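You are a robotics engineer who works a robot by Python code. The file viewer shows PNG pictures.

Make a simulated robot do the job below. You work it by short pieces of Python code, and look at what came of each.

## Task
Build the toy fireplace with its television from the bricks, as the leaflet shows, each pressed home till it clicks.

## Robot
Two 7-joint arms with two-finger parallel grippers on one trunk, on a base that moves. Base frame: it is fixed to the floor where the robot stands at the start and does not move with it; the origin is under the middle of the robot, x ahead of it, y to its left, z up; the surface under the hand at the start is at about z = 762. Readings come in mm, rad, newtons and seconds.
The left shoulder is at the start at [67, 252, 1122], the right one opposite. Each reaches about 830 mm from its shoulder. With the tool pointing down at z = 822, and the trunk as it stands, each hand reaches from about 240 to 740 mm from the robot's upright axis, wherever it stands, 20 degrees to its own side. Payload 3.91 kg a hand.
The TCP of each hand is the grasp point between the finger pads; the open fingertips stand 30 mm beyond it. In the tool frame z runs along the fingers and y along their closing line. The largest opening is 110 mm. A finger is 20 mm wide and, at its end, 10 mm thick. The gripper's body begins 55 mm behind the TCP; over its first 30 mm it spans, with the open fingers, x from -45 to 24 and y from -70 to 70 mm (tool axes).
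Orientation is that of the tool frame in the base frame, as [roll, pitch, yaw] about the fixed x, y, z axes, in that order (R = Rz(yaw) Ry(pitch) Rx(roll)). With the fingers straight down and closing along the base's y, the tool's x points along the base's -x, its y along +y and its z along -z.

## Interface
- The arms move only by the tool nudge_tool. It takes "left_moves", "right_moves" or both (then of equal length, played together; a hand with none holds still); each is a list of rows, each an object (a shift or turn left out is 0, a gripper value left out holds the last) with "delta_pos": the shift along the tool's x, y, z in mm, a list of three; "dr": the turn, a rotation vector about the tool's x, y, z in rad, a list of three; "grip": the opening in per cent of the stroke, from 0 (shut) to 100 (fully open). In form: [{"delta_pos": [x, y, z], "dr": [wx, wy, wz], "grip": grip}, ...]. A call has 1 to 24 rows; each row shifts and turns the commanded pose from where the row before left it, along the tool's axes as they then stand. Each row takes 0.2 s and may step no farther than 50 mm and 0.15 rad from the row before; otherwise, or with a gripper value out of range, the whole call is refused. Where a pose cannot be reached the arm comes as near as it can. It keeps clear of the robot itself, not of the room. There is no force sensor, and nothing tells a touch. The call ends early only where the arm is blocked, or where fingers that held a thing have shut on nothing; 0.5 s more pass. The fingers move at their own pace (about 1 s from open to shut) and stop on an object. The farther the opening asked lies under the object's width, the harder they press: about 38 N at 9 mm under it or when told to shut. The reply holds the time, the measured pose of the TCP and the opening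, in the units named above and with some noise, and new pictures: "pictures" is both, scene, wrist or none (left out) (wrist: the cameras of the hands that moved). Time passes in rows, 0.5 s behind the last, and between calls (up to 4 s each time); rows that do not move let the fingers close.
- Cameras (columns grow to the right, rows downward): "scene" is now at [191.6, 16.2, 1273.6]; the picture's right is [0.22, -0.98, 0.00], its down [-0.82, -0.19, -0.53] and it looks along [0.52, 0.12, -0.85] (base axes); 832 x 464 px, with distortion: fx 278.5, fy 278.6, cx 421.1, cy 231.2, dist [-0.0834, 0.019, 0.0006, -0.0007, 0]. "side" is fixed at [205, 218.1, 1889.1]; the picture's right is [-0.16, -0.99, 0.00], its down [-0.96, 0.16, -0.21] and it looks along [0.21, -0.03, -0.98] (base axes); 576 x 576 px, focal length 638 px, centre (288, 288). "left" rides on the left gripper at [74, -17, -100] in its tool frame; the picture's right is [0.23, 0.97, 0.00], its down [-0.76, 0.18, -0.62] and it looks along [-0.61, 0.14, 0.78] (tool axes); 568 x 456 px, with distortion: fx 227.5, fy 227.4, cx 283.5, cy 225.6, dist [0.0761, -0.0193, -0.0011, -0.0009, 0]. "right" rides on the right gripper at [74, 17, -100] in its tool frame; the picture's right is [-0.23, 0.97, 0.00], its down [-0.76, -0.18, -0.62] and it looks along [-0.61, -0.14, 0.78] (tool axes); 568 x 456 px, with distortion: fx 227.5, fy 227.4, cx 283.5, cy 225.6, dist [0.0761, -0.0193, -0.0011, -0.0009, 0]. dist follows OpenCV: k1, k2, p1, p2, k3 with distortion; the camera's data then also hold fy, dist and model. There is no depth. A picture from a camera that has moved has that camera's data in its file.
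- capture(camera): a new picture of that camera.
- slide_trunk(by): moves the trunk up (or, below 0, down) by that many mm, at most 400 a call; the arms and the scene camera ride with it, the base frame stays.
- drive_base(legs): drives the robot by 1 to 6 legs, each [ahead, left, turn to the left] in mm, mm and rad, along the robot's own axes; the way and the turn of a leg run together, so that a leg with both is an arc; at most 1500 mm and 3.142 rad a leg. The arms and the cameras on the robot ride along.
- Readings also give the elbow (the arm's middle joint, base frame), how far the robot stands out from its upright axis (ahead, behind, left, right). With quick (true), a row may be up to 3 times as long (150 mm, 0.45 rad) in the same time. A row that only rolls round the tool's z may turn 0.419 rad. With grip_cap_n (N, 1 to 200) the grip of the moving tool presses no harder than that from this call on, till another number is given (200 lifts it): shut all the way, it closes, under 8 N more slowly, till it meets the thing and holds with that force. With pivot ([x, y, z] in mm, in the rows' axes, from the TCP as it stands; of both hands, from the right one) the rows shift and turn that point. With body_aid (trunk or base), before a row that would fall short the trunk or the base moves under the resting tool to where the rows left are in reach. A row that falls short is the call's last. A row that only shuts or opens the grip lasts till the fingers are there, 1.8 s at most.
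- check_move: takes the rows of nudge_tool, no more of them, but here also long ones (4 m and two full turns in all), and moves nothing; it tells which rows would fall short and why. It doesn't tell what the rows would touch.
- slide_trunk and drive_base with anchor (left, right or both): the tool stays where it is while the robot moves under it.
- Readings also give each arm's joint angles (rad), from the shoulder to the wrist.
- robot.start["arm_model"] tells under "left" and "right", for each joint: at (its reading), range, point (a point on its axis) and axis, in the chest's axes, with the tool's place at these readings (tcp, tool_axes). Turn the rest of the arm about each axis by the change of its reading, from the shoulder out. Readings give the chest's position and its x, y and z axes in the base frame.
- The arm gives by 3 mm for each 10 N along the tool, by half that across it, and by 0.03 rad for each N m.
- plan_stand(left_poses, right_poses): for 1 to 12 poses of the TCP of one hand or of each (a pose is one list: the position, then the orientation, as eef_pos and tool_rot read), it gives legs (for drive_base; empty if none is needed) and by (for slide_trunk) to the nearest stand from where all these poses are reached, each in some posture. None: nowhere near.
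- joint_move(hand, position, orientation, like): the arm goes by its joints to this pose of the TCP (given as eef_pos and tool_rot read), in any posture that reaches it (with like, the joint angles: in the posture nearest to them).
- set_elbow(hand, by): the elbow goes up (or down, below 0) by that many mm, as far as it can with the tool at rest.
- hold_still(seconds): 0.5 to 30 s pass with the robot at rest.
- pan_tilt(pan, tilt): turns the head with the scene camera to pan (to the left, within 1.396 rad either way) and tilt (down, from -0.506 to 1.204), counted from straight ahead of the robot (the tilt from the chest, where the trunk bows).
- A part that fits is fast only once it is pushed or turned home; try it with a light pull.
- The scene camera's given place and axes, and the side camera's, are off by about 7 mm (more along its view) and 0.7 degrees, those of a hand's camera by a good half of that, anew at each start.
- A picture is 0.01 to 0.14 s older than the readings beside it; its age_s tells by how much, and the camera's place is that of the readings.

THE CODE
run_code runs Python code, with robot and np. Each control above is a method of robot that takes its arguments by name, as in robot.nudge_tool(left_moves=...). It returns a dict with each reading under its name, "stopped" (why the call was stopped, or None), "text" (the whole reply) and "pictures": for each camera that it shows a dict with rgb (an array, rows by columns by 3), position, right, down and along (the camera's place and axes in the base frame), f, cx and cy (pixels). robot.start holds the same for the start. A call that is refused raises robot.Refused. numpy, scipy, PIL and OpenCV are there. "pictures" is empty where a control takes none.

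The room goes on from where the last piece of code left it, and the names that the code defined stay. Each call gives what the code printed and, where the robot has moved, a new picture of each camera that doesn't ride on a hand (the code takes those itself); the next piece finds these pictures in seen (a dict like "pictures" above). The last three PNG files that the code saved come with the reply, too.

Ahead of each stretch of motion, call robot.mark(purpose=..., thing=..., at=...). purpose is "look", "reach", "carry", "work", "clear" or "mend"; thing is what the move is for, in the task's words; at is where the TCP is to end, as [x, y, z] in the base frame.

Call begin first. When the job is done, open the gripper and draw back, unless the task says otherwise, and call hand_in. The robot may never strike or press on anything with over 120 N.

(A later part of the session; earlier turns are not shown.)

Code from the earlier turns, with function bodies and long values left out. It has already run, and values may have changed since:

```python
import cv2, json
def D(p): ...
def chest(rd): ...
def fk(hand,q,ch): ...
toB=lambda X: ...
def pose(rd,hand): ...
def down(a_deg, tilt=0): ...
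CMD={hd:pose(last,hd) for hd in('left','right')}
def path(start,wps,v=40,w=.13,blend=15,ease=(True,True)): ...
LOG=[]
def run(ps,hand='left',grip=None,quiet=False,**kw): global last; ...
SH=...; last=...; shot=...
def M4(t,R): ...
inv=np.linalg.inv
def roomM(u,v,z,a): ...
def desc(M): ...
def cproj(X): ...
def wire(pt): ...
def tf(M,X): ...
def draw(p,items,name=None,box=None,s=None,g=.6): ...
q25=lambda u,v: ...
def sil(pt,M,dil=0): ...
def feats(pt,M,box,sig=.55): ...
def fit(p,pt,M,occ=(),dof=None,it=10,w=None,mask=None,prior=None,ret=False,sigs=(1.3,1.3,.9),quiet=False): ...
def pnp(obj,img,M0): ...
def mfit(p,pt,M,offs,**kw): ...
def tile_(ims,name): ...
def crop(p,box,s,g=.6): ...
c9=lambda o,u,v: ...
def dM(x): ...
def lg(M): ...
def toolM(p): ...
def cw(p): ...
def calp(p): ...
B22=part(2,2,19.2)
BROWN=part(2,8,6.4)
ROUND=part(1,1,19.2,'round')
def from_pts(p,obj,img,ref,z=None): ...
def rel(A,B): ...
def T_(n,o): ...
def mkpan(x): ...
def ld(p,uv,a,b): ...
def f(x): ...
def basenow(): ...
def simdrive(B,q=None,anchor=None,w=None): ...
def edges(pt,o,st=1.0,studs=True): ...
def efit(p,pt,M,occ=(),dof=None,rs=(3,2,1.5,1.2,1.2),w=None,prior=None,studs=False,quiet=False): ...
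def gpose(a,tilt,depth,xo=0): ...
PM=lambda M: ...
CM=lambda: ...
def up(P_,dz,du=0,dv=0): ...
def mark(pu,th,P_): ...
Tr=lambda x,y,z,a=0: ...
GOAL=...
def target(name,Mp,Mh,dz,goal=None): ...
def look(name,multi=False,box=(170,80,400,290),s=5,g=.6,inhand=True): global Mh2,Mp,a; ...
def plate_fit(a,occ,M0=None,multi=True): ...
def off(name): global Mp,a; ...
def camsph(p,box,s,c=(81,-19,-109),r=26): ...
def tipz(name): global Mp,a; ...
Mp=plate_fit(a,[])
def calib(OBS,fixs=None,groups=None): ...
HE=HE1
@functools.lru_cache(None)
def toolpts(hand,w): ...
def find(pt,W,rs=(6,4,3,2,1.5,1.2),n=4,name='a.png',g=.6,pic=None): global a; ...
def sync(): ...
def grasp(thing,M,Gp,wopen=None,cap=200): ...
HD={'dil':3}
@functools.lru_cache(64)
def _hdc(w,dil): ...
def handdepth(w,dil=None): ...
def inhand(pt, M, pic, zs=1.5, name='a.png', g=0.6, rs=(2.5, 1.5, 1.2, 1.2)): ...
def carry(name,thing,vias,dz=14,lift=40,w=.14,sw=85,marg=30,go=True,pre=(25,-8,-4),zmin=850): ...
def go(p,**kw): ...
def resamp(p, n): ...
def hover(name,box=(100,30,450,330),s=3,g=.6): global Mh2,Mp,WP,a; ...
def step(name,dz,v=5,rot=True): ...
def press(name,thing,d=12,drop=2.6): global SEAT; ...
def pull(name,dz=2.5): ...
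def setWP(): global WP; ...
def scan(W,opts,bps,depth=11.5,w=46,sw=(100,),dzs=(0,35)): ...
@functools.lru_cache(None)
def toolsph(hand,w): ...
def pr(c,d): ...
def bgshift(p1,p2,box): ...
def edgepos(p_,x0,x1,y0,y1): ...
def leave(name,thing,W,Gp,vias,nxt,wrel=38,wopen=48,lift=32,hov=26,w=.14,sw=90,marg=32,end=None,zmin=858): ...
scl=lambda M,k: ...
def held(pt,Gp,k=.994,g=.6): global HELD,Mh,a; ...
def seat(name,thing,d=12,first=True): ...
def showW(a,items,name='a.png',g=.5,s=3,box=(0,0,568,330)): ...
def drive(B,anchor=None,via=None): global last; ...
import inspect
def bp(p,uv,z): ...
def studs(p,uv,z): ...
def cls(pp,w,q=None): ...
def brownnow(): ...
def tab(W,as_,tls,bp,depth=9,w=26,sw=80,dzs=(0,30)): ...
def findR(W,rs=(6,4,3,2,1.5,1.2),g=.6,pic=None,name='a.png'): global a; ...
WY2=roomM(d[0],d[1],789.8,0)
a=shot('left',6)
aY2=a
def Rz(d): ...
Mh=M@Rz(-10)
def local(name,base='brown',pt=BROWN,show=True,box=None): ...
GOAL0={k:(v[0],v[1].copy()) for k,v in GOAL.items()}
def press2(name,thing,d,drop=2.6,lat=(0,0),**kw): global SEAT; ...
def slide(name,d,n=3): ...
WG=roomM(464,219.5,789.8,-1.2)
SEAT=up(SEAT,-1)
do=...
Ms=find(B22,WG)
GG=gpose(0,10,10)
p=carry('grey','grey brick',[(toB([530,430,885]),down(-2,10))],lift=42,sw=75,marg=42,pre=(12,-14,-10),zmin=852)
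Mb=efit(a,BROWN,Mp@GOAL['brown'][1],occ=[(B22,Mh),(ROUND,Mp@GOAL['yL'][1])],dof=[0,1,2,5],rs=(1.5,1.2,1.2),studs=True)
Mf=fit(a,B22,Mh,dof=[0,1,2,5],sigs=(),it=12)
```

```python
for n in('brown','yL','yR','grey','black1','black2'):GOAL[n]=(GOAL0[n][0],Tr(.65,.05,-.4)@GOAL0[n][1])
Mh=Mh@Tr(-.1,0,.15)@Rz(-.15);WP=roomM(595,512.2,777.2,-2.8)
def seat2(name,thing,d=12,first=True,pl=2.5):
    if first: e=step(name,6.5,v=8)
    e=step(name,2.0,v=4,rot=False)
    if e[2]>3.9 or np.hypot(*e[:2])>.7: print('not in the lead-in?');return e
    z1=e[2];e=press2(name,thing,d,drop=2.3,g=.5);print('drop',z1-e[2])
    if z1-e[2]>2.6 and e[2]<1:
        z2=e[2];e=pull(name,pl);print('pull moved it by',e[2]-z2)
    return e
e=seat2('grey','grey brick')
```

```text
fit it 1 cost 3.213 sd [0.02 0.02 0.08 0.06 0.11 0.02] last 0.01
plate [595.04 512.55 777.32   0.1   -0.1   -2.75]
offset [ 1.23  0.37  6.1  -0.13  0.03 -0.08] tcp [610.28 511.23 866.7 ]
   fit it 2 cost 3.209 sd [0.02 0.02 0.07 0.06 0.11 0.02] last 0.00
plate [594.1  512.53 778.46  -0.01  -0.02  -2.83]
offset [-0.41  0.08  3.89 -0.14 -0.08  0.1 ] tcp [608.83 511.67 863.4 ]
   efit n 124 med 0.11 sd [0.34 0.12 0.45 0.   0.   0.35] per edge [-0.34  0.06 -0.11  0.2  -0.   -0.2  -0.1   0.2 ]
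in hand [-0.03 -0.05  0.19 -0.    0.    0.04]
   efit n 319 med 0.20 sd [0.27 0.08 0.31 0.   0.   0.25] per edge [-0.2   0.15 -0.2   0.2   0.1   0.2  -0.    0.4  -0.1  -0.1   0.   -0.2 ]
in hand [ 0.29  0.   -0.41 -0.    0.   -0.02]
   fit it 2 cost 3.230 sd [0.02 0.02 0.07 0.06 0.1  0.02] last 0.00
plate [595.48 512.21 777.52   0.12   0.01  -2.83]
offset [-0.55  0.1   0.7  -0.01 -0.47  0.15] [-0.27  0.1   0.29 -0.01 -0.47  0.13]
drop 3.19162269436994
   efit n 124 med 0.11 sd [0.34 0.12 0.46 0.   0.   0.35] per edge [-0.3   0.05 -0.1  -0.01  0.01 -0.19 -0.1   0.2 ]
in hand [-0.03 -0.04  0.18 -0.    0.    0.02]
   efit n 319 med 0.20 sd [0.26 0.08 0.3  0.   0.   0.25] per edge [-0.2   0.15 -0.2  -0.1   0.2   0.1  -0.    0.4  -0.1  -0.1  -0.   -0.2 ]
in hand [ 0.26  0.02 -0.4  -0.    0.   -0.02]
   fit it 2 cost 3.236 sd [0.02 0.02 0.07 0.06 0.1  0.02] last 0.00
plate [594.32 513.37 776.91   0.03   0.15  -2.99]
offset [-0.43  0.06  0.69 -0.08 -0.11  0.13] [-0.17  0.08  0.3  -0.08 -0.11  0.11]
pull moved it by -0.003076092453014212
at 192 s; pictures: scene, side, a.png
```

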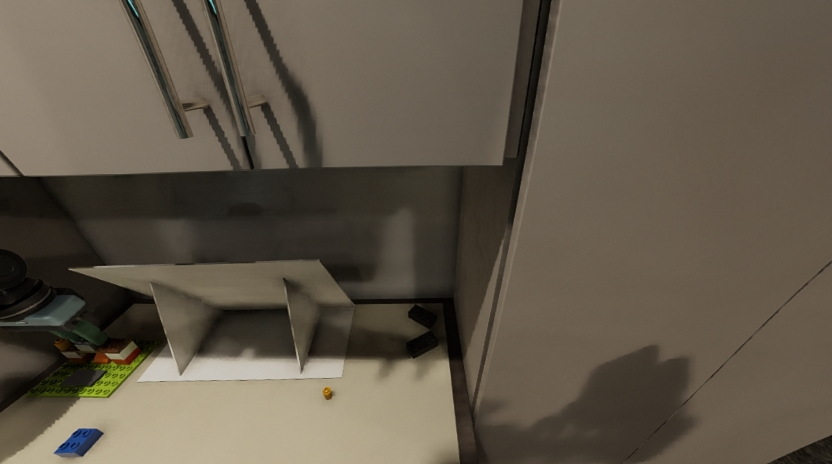

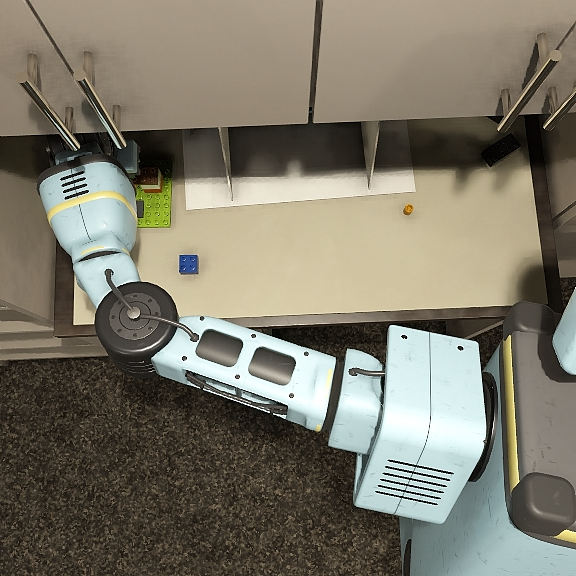

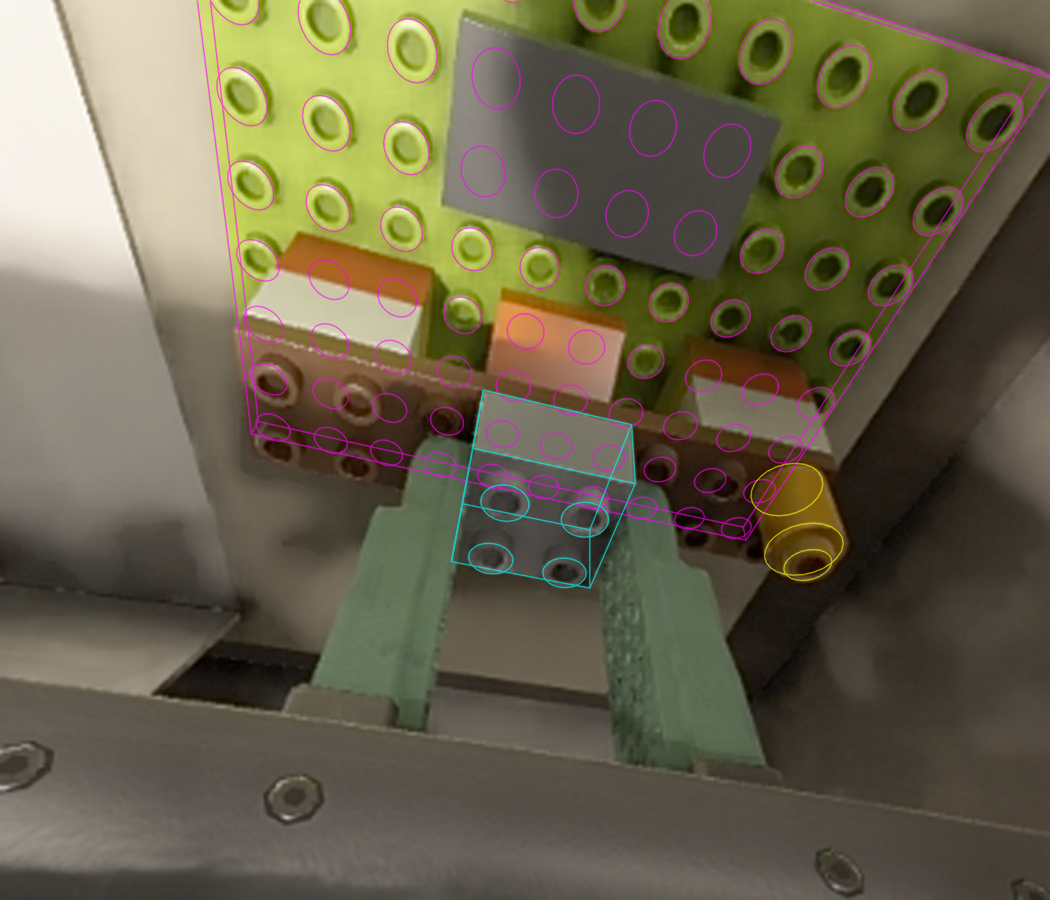

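```python
for n in('brown','yL','yR','grey','black1','black2'):GOAL[n]=(GOAL0[n][0],Tr(.45,.05,-.1)@GOAL0[n][1])
SEAT=up(SEAT,.8);WP=roomM(594.8,512.6,777.2,-2.9)
for n,W in(('Y2',WY2),('yR',WP@GOAL['yR'][1])):
    print(n);tab(W,[-60,-45,-30,-15,0,15],(10,15,18,22),tuple(basenow()),sw=80)
GY2=gpose(-20,16,9.5)
do,q=leave('grey','grey brick',WY2,GY2,[(toB([530,430,890]),down(-5,12)),(toB([500,200,875]),down(-12,14))],'second yellow candle',wrel=39,wopen=39,lift=38,hov=26,sw=82,marg=38,zmin=856)
pp=inspect.getclosurevars(do).nonlocals['p'];cls(pp,39);
```

```text
Y2
           -60      -45      -30      -15        0       15
   10   34/367   36/361   34/357   39/356   44/357   49/361
   15   37/358   36/348   35/342   39/340   44/342   49/348
   18   37/353   36/342   35/334   39/332   44/334   49/341
   22   38/347   36/333   35/324   39/321   44/324   49/333
yR
           -60      -45      -30      -15        0       15
   10   24/568   22/559   20/549   15/540    9/532    3/526
   15   34/574   32/560   30/546   27/532   22/520   15/511
   18   39/578   37/561   35/544   32/528   28/514   24/503
   22   46/584   44/564   41/543   38/523   34/505   29/492
n 15 worst (37.1, 'panel', 'motor', 2) bad [] q [ 1.39  1.03 -1.17  2.26  0.96 -1.49  1.05] sw 101
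[[607. 600. 576. 558. 548. 543. 539. 537. 535. 534. 532. 531. 530. 529. 529.]
 [510. 500. 465. 426. 383. 339. 295. 250. 206. 162. 117.  73.  29.   8.   7.]
 [878. 894. 882. 872. 867. 864. 863. 861. 860. 860. 859. 858. 856. 847. 835.]]
n 1 worst (38.7, 'strut', 'tip', 0) bad [] q [ 1.34  1.02 -1.2   2.22  0.89 -1.44  1.05] sw 101
[(53, 'panel', 'body'), (43, 'panel', 'body'), (37, 'panel', 'motor'), (38, 'panel', 'neck'), (46, 'panel', 'motor'), (43, 'strut', 'tip'), (45, 'strut', 'tip'), (47, 'strut', 'tip'), (60, 'panel', 'wrist'), (62, 'panel', 'wrist'), (62, 'strut', 'tip'), (48, 'strut', 'tip'), (48, 'strut', 'tip'), (46, 'strut', 'tip'), (42, 'strut', 'tip')]
at 192 s; pictures: none, as the robot has not moved
```

```python
do();Ms=findR(WY2);aY=a
```

```text
t 196.5 stop None room [529.85   8.35 833.3 ] err [ 0.95  1.78 -1.84] [-0.12  0.53 -0.09] w 39.6 
 q [1.47, 1.047, -1.26, 2.248, 0.981, -1.456, 1.072] sw 99 (39.90109779669899, 'strut', 'tip') base [36.7, -131.8, -0.367] chest [80.6, -151.1, 1132.2]
   efit n 97 med 0.29 sd [0.16 0.11 0.   0.   0.   0.  ] per edge [-0.2  -0.17 -0.39  0.21]
fixed z [535.05   3.68 789.8   -0.     0.    -0.  ]
   efit n 98 med 0.28 sd [1.08 0.23 1.38 0.   0.   0.  ] per edge [-0.1  -0.11 -0.5   0.3 ]
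edge    [536.03   3.52 788.48  -0.     0.    -0.  ]
   fit it 7 cost 2.799 sd [1.18 0.28 1.46 0.   0.   0.  ] last 0.01
photo   [535.99   3.5  788.56  -0.     0.    -0.  ]
at 197 s; pictures: scene, side, a.png
```

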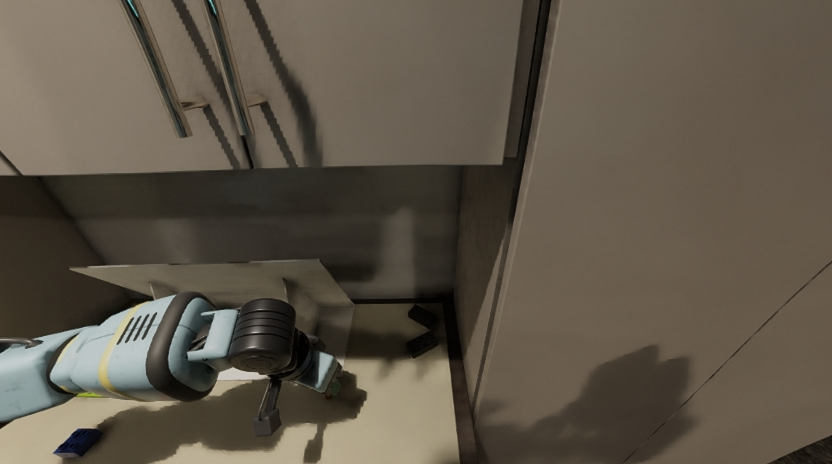

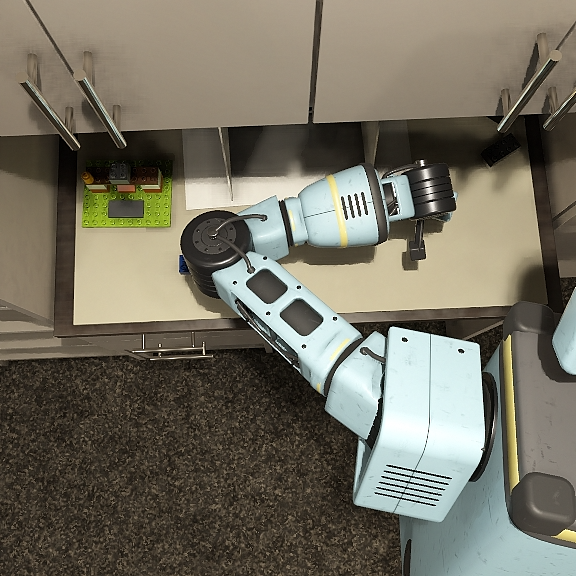

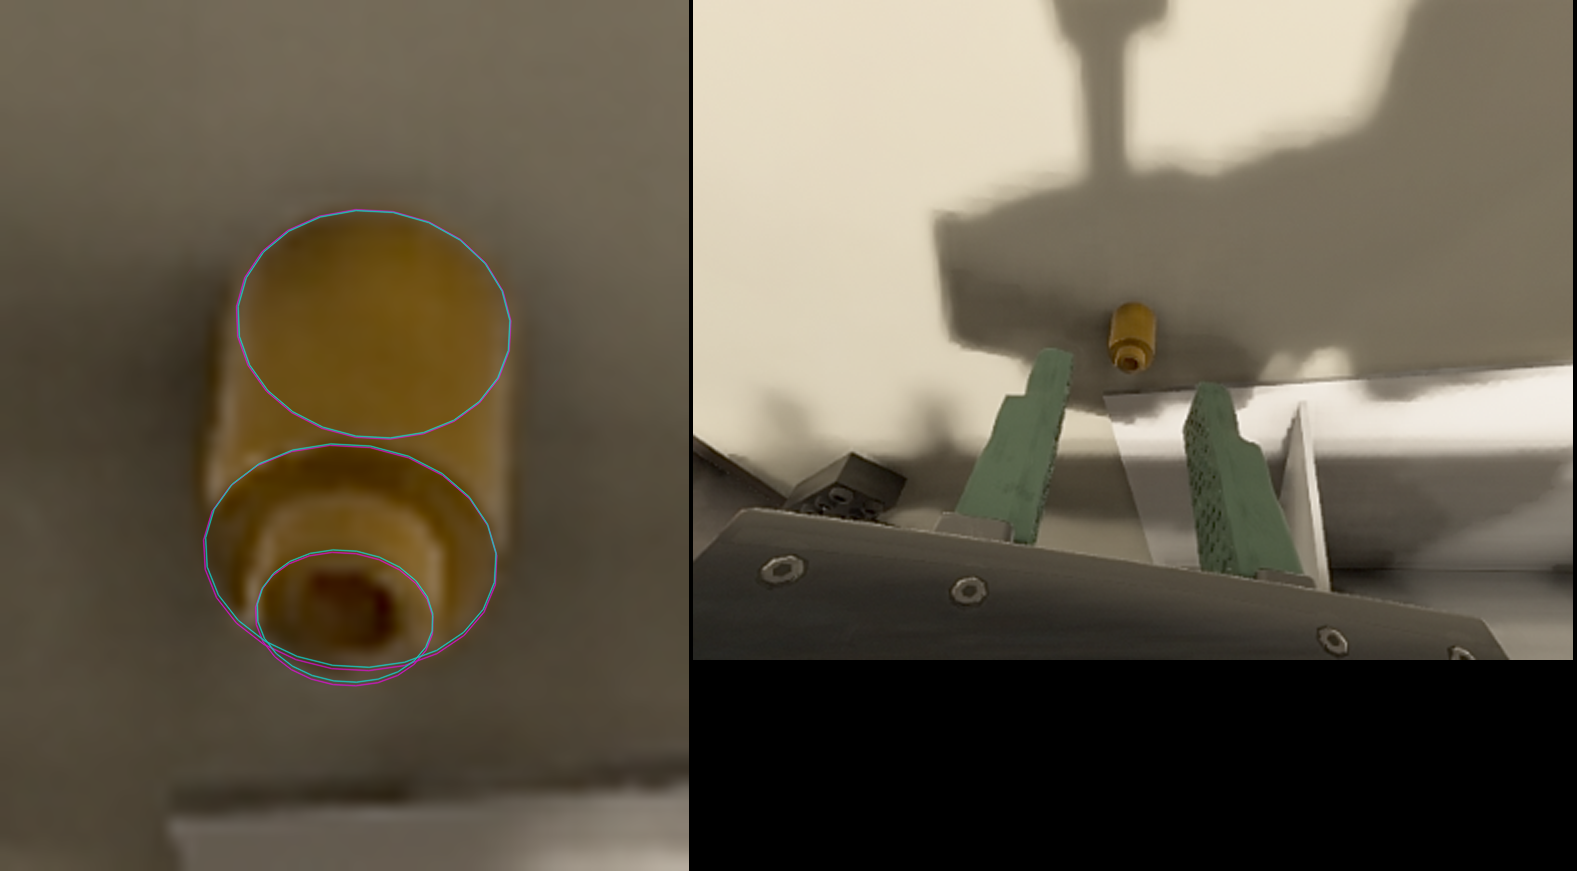

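```python
grasp('second yellow candle',Ms[0],GY2,wopen=30)
a=shot('left',6);aY3=a
HD['dil']=1
W=cw(aY)@Ms[0];M=efit(a,ROUND,inv(cw(a))@W,dof=[0,1],rs=(3,2,1.5,1.2),studs=True);print(desc(cw(a)@M),'vs plan',rel(inv(GY2),HE@M),'axis in tool',tf(HE@M,[[0,0,0],[0,0,-19.2]]))
M2=efit(a,ROUND,M,dof=[0,1,2],rs=(1.5,1.2),studs=True);print(desc(cw(a)@M2),tf(HE@M2,[[0,0,0],[0,0,-19.2]]))
HD['dil']=3
draw(a,[(ROUND,M),(ROUND,M2)],'a.png');
print('eef',desc(M4(*pose(last,'left'))@HE@M))
t,T=fk('left',last['left_joint angles'],chest(last))[:2];print('fk',desc(M4(t,T)@HE@M))
HD['dil']=1;M1=efit(aY2,ROUND,inv(cw(aY2))@roomM(465,35.9,789.8,0),dof=[0,1],rs=(1.5,1.2),studs=True);HD['dil']=3
t,T=fk('left',aY2['rd']['left_joint angles'],chest(aY2['rd']))[:2];print('fk first',desc(M4(t,T)@HE@M1))
inhand(ROUND,M,a,name=None,rs=(1.5,1.2,1.2));inhand(ROUND,M1,aY2,name=None,rs=(1.5,1.2,1.2));
```

```text
grasp at [528.22   6.98 808.81] [ -1.63  -1.37 -24.49] [ 0.23 -0.54  0.38]
n 4 worst (38.1, 'strut', 'tip', 2) bad [] q [ 1.42  1.05 -1.29  2.23  0.9  -1.39  1.07] sw 98
t 198.1 stop None room [526.64   4.76 808.7 ] err [-1.58 -2.22 -0.11] [ 0.03  0.39 -0.03] w 14.3 
 q [1.417, 1.04, -1.285, 2.229, 0.908, -1.4, 1.07] sw 98 (47.66068191477395, 'strut', 'tip') base [36.7, -131.8, -0.367] chest [80.6, -151.2, 1132.2]
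   efit n 79 med 0.29 sd [0.17 0.21 0.   0.   0.   0.  ] per edge [-0.03 -0.2  -0.07 -0.27]
[535.96   4.27 789.8    0.     0.    -0.  ] vs plan [ 0.88 -0.17  0.57  0.24 -0.01  0.07] axis in tool [[-2.31  0.14 20.19]
 [ 3.    0.22 38.64]]
   efit n 78 med 0.29 sd [1.22 0.28 1.1  0.   0.   0.  ] per edge [-0.07  0.   -0.   -0.15]
[537.15   4.05 788.7    0.     0.    -0.  ] [[-3.15  0.34 21.58]
 [ 2.16  0.42 40.03]]
eef [534.02   2.12 789.95   0.05  -0.11  -0.33]
fk [535.6    3.12 791.17   0.    -0.05  -0.34]
   efit n 84 med 0.28 sd [0.14 0.16 0.   0.   0.   0.  ] per edge [-0.2  -0.1  -1.03 -0.23 -0.19]
fk first [465.3   35.78 789.57   0.01  -0.03   0.06]
   efit n 32 med 0.21 sd [0.98 0.32 1.01 0.   0.   0.46] per edge [ 0.02 -0.  ]
in hand [ 0.18 -0.11 -0.12 -0.    0.    0.  ]
   efit n 77 med 0.28 sd [0.82 0.25 0.77 0.   0.   0.46] per edge [-0.06 -0.08 -0.08 -0.2 ]
in hand [ 0.45 -0.15 -0.45 -0.    0.    0.  ]
   efit n 35 med 0.19 sd [0.62 0.64 1.07 0.   0.   0.46] per edge [-0.01 -0.01 -0.9 ]
in hand [0.09 0.02 0.02 0.   0.   0.  ]
   efit n 84 med 0.20 sd [0.47 0.52 0.77 0.   0.   0.46] per edge [-0.2 -0.  -0.9 -0.1 -0.2]
in hand [ 0.29  0.3  -0.5   0.    0.    0.  ]
at 198 s; pictures: scene, side, a.png
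```

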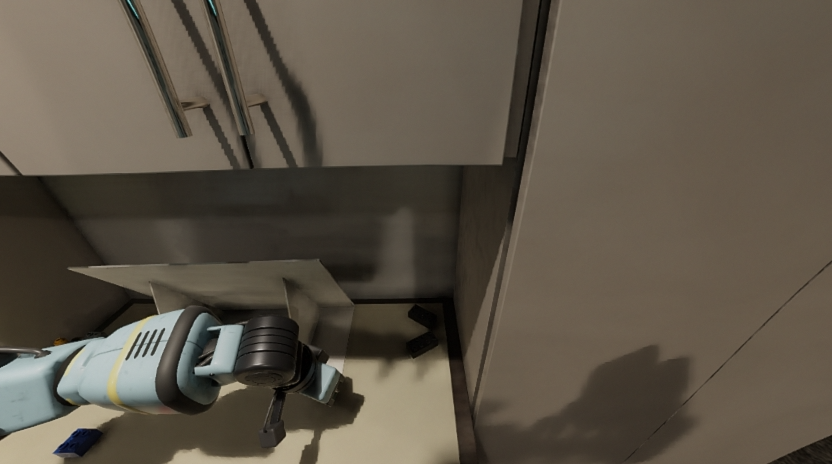

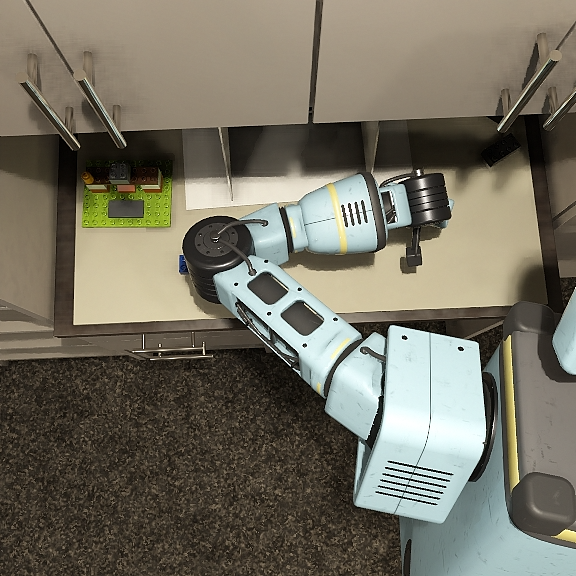

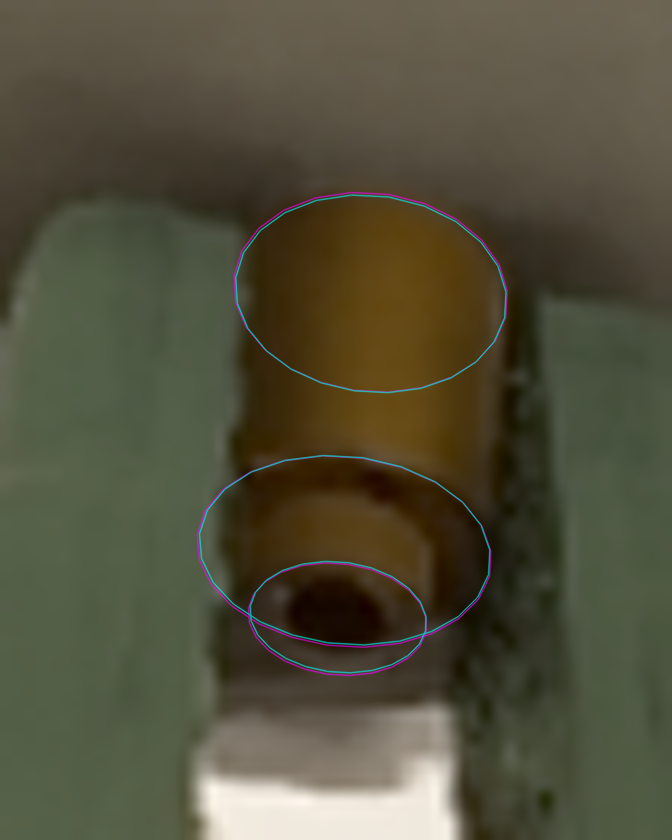

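```python
Mh=scl(M,.9958);Mh=inv(HE)@Tr(0,-.15,0)@HE@Mh@Rz(15);HELD=HE@Mh;sync();print(tf(inv(HELD),[[10,0,30],[-10,0,30]]))
p=carry('yR','second yellow candle',[(toB([500,200,875]),down(-25,16)),(toB([530,400,890]),down(-32,16))],lift=42,sw=80,marg=40,pre=(12,-16,-4),zmin=852)
q=cls(p,15)
```

```text
[[ -7.07   4.99 -13.23]
 [  8.67  -6.03  -7.69]]
n 14 worst (37.0, 'panel', 'motor', 13) bad [] q [ 1.45  1.67 -1.26  1.28  1.94 -1.12 -0.89] sw 74
n 1 worst (41.5, 'panel', 'wrist', 0) bad [] q [ 1.43  1.65 -1.28  1.27  1.95 -1.09 -0.9 ] sw 72
[[527. 527. 528. 530. 531. 533. 535. 537. 540. 545. 553. 569. 585. 595.]
 [  5.  14.  56.  99. 142. 186. 229. 272. 315. 358. 400. 439. 457. 461.]
 [826. 850. 854. 856. 857. 859. 860. 862. 863. 866. 871. 880. 879. 873.]]
[(51, 'strut', 'tip'), (52, 'strut', 'tip'), (52, 'strut', 'tip'), (51, 'strut', 'tip'), (61, 'strut', 'tip'), (63, 'panel', 'wrist'), (61, 'panel', 'wrist'), (45, 'strut', 'tip'), (42, 'strut', 'tip'), (38, 'strut', 'tip'), (38, 'panel', 'motor'), (40, 'panel', 'motor'), (39, 'panel', 'motor'), (37, 'panel', 'motor')]
at 198 s; pictures: none, as the robot has not moved
```

```python
go(p);sync();e=hover('yR',box=(100,0,520,330),g=.5);local('yR',box=(220,100,400,240))
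```

```text
t 201.3 stop None room [596.22 462.29 875.4 ] err [1.51 1.36 1.93] [-0.13  0.71 -0.12] w 14.3 
 q [1.442, 1.66, -1.234, 1.271, 1.918, -1.141, -0.874] sw 75 (34.92909384676531, 'panel', 'motor') base [36.7, -131.8, -0.367] chest [79.4, -151.4, 1131.9]
   efit n 33 med 0.20 sd [0.86 0.49 1.   0.   0.   0.46] per edge [0.05 0.   0.01]
in hand [-0.05 -0.05 -0.13 -0.    0.   -0.  ]
   efit n 79 med 0.21 sd [0.72 0.41 0.75 0.   0.   0.46] per edge [ 0.04  0.   -0.11 -0.09 -0.09]
in hand [-0.06  0.04 -0.09 -0.    0.    0.  ]
   fit it 1 cost 3.405 sd [0.03 0.03 0.08 0.08 0.14 0.03] last 0.01
plate [594.57 513.31 777.25   0.15   0.    -2.85]
offset [ 0.6   1.74 16.94  0.36  0.5   0.3 ] [ 0.54  1.78 16.85  0.36  0.5   0.3 ]
  via brown [ 0.37  1.74 16.94  0.36  0.5   0.19]
  via brown [ 0.4   1.73 16.94  0.36  0.5   0.26]
at 201 s; pictures: scene, side, a.png, b.png
```

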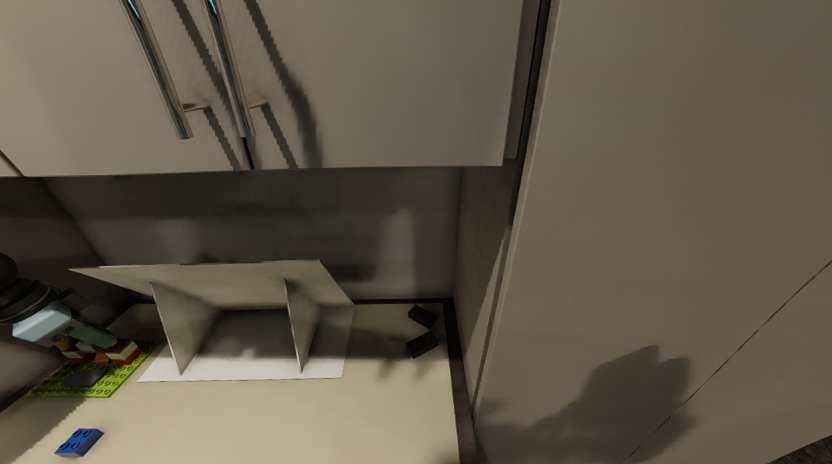

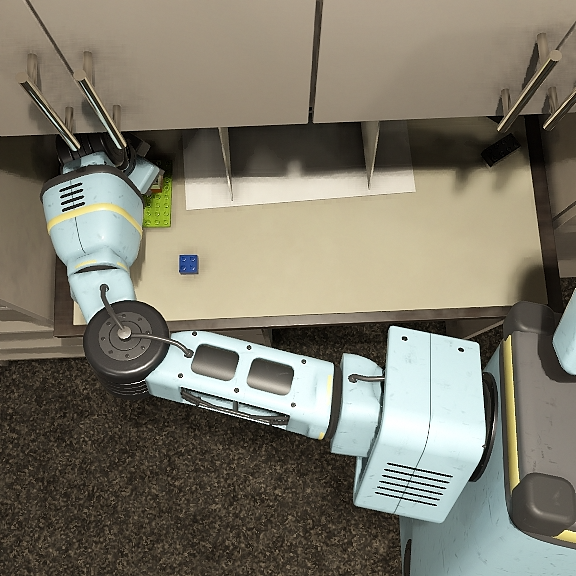

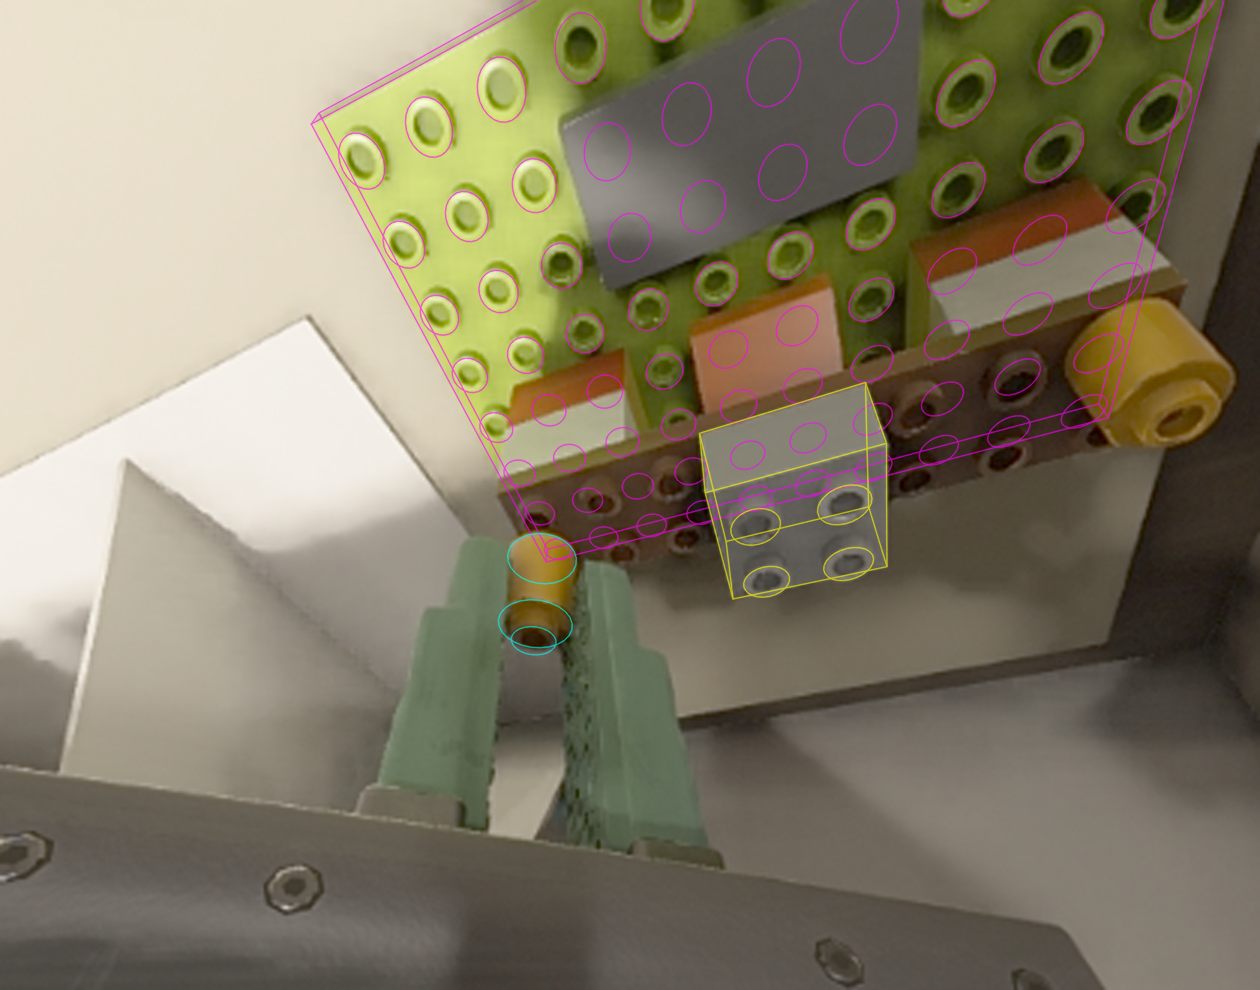

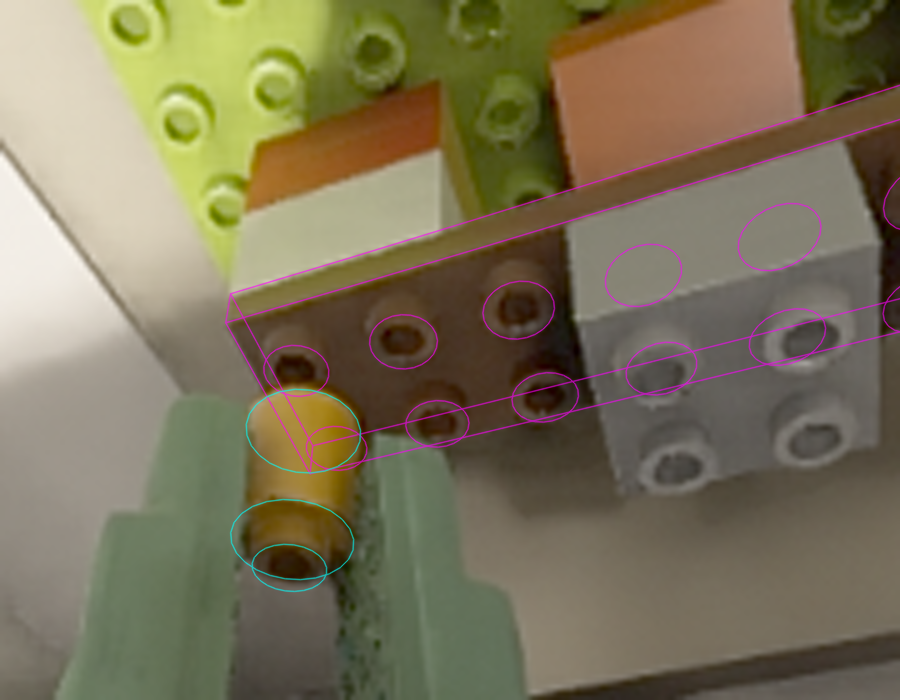

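```python
GOAL['yR']=(ROUND,Tr(.65,.05,-.1)@GOAL0['yR'][1]);GOAL['brown']=(BROWN,Tr(.65,.05,-.1)@GOAL0['brown'][1]);WP=roomM(594.6,513,777.2,-2.9)
def step2(name,dz,k=.75,v=4):
    e=rel(Mp@GOAL[name][1],Mh);tg=(CMD['left'][0]+WP[:3,:3]@np.array([-k*e[0],-k*e[1],dz-e[2]]),CMD['left'][1]);d=e[2]-dz
    run(path(CMD['left'],[up(tg,d*.7),tg],v=v,blend=1),quiet=True);return off(name)
e=step('yR',6.8,v=8);e=step2('yR',1.9);local('yR',box=(220,110,350,240))
```

```text
fit it 2 cost 3.427 sd [0.03 0.02 0.06 0.06 0.12 0.03] last 0.01
plate [594.68 511.54 777.69   0.22  -0.01  -2.89]
offset [ 0.73 -0.52  6.45 -0.16  0.02 -0.21] tcp [595.28 459.97 865.8 ]
   fit it 3 cost 3.456 sd [0.03 0.02 0.07 0.06 0.12 0.03] last 0.01
plate [596.2  513.89 777.24   0.11  -0.28  -2.89]
offset [ 0.75  0.37  4.46 -0.18 -0.07 -0.19] tcp [595.32 461.38 863.2 ]
  via brown [ 0.55  0.33  4.46 -0.18 -0.07 -0.39]
  via brown [ 0.61  0.28  4.46 -0.18 -0.07 -0.27]
at 203 s; pictures: scene, side, b.png
```

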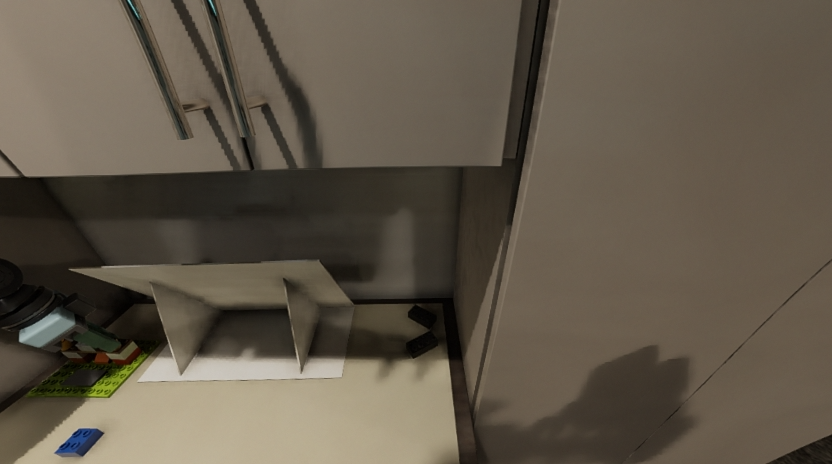

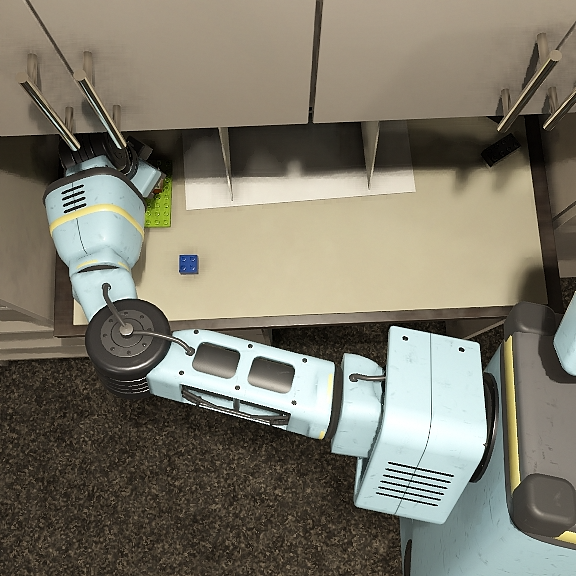

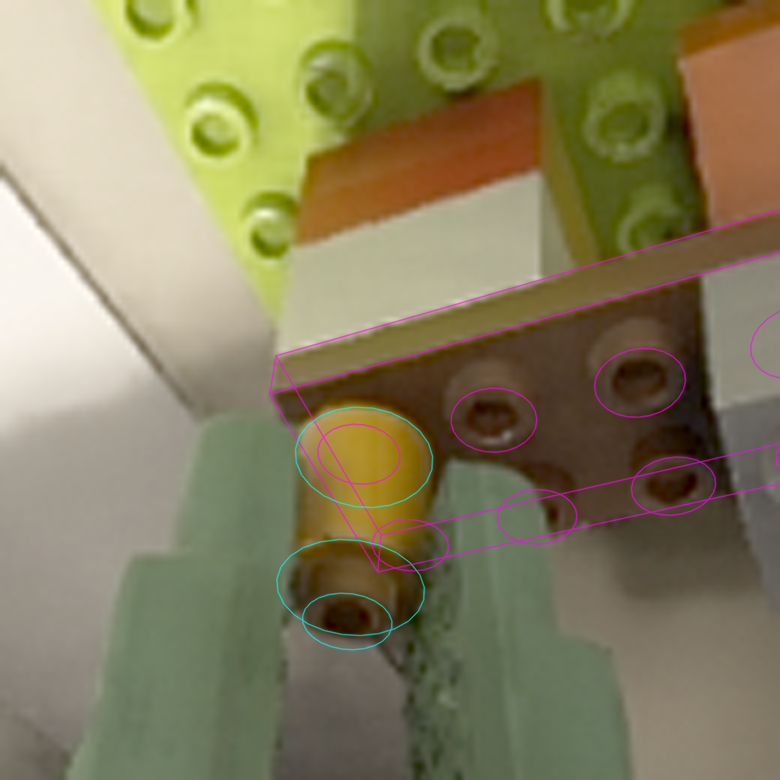

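```python
e=slide('yR',(-1.8,-.6,0),n=2)
if e[2]<3.7:
    z1=e[2];e=press2('yR','second yellow candle',7.5,drop=2.1,lat=(.6,.1),g=.5);print('drop',z1-e[2])
    if z1-e[2]>2.6:
        z2=e[2];e=pull('yR',2.8);print('pull moved it by',e[2]-z2)
local('yR',box=(220,110,350,240))
```

```text
fit it 2 cost 3.395 sd [0.02 0.02 0.06 0.06 0.11 0.03] last 0.01
plate [596.29 513.07 778.07   0.22  -0.15  -2.76]
offset [-0.04 -0.09  3.13 -0.17 -0.24 -0.13] tcp [594.9  460.63 861.8 ]
   efit n 35 med 0.10 sd [0.85 0.48 0.99 0.   0.   0.46] per edge [ 0.1  -0.    0.01]
in hand [ 0.18 -0.22 -0.32 -0.    0.    0.  ]
   efit n 80 med 0.29 sd [0.71 0.39 0.75 0.   0.   0.46] per edge [-0.05 -0.    0.11  0.2  -0.11]
in hand [ 0.41 -0.36 -0.66  0.    0.    0.  ]
   fit it 2 cost 3.363 sd [0.02 0.02 0.06 0.06 0.1  0.02] last 0.01
plate [594.47 513.9  777.76   0.19   0.03  -2.94]
offset [-0.23  0.    0.33 -0.3  -0.51 -0.09] [ 0.19 -0.36 -0.32 -0.3  -0.51 -0.09]
drop 2.80225235276761
   efit n 32 med 0.11 sd [0.86 0.51 1.   0.   0.   0.46] per edge [-0.14  0.01  0.01]
in hand [-0.04 -0.04 -0.02  0.    0.    0.  ]
   efit n 80 med 0.21 sd [0.69 0.38 0.71 0.   0.   0.46] per edge [-0.2  -0.01 -0.01  0.11 -0.09]
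in hand [ 0.18 -0.16 -0.32 -0.    0.    0.  ]
   fit it 2 cost 3.423 sd [0.02 0.02 0.06 0.06 0.11 0.03] last 0.00
plate [595.1  511.59 776.33  -0.17   0.07  -3.29]
offset [-0.07 -0.18  0.49  0.15 -0.05  0.09] [ 0.11 -0.34  0.17  0.15 -0.05  0.09]
pull moved it by 0.16204893556393074
  via brown [-0.26 -0.28  0.49  0.15 -0.05 -0.1 ]
  via brown [-0.2  -0.24  0.49  0.15 -0.05  0.01]
at 206 s; pictures: scene, side, a.png, b.png
```

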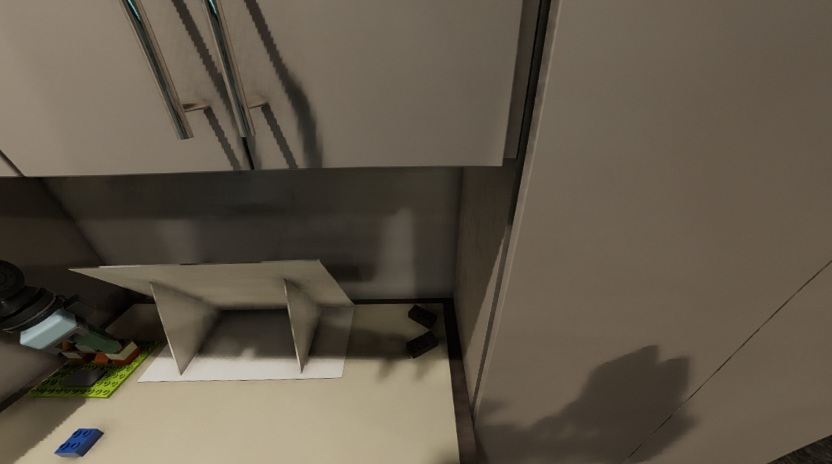

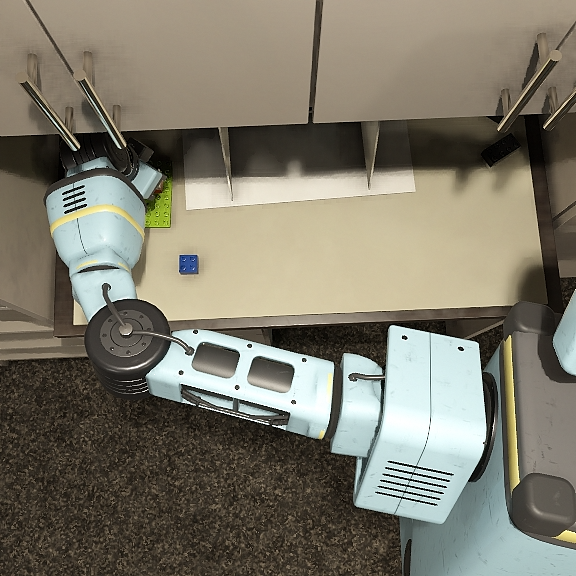

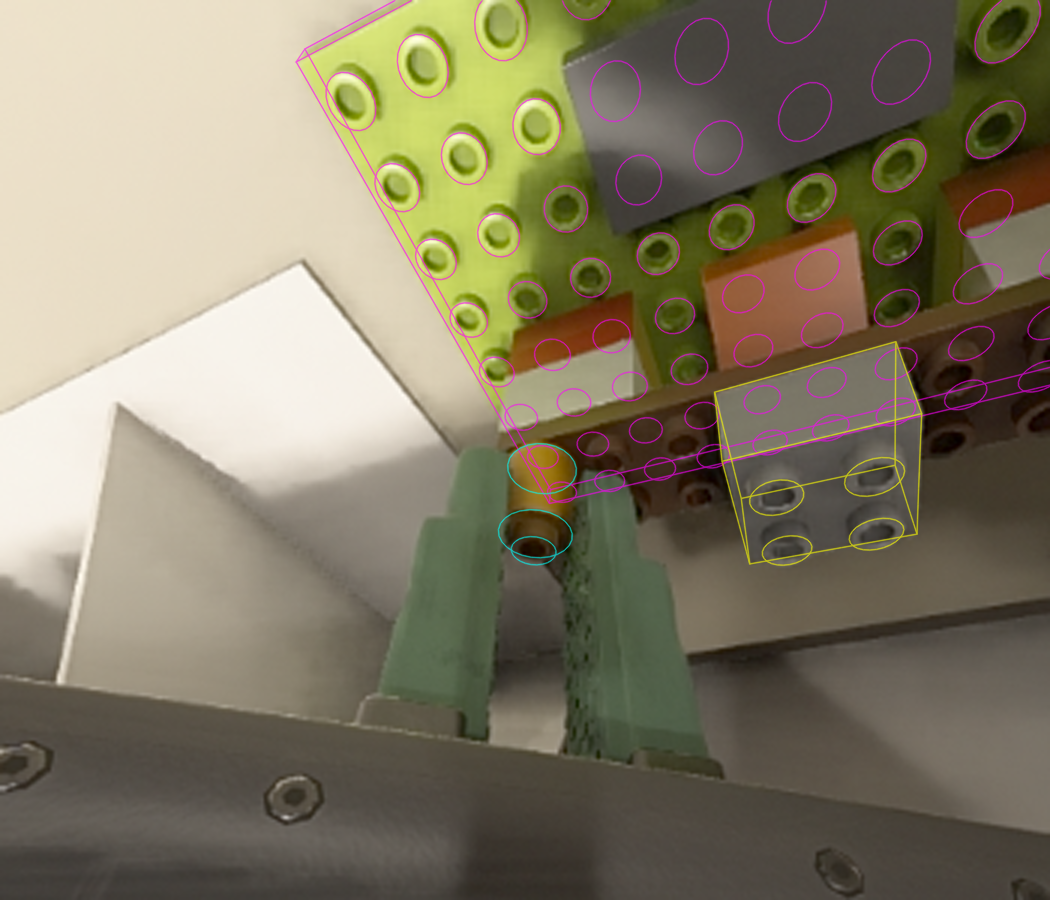

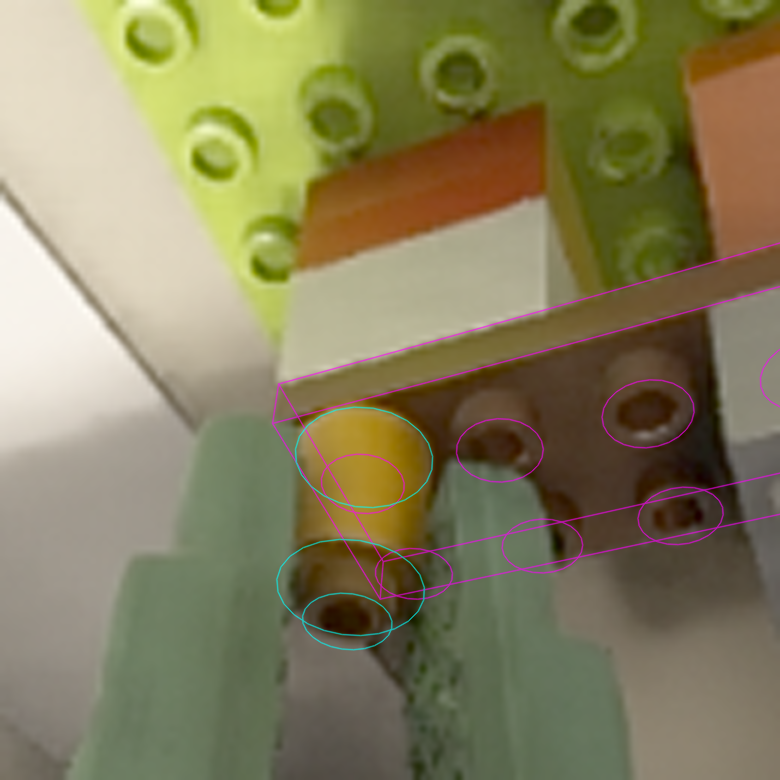

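```python
def flow(s1,s2,pts,r=14):
    g1,g2=[np.asarray(s['rgb'],np.float32).mean(2) for s in(s1,s2)];o=[]
    for x,y in pts:
        Wm=np.array([[1,0,x-r],[0,1,y-r]],np.float32)
        try:
            c,Wm=cv2.findTransformECC(g1[y-r:y+r,x-r:x+r],g2,Wm,cv2.MOTION_TRANSLATION,(3,60,1e-5),None,3);o.append((round(float(Wm[0,2]-(x-r)),2),round(float(Wm[1,2]-(y-r)),2),round(c,2)))
        except Exception as ex:o.append(None)
    return o
print('leaflet corner, strut foot, plate corner, plate studs, grey')
print(flow(SH[-2],SH[-1],[(201,117),(139,165),(200,52),(245,110),(340,165)]))
print(flow(SH[-3],SH[-2],[(201,117),(139,165),(200,52),(245,110),(340,165)]))
print([rd['left_eef_pos'][2] for _,rd in LOG[-4:]],[c[0][2] for c,_ in LOG[-4:]])
```

```text
leaflet corner, strut foot, plate corner, plate studs, grey
[(1.38, 0.77, 0.99), (1.47, 0.75, 1.0), (0.38, 0.26, 1.0), (0.12, 0.31, 1.0), (0.18, -0.51, 1.0)]
[(-0.89, 1.96, 0.99), (-1.07, 1.7, 1.0), (-1.5, 1.98, 0.99), (-0.7, 2.02, 0.99), (0.24, 3.35, 1.0)]
[863.2, 861.8, 860.6, 860.4] [np.float64(860.6453988193241), np.float64(860.6453988193241), np.float64(851.0453988193241), np.float64(861.345398819324)]
at 206 s; pictures: none, as the robot has not moved
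```

```python
run([up(SEAT,5.2)],quiet=True);e=hover('yR',g=.5);print(flow(SH[-2],SH[-1],[(201,117),(139,165),(200,52),(245,110),(340,165)]))
```

```text
efit n 32 med 0.11 sd [0.86 0.51 1.   0.   0.   0.46] per edge [-0.11  0.01  0.02]
in hand [-0.02 -0.06 -0.04  0.    0.   -0.  ]
   efit n 81 med 0.28 sd [0.7  0.39 0.74 0.   0.   0.46] per edge [-0.2  -0.01  0.08 -0.3  -0.08]
in hand [ 0.27 -0.2  -0.41  0.    0.    0.  ]
   fit it 3 cost 3.409 sd [0.02 0.02 0.06 0.06 0.11 0.03] last 0.01
plate [594.67 511.56 779.6   -1.27  -0.01  -3.09]
offset [ 0.01 -0.53  0.62  1.32  0.01 -0.05] [ 0.28 -0.72  0.21  1.32  0.01 -0.05]
[(0.86, -2.47, 0.99), (1.33, -2.27, 1.0), (-1.63, 0.82, 0.99), (-1.28, 0.62, 0.99), (0.09, -1.14, 1.0)]
at 207 s; pictures: scene, side, a.png
```

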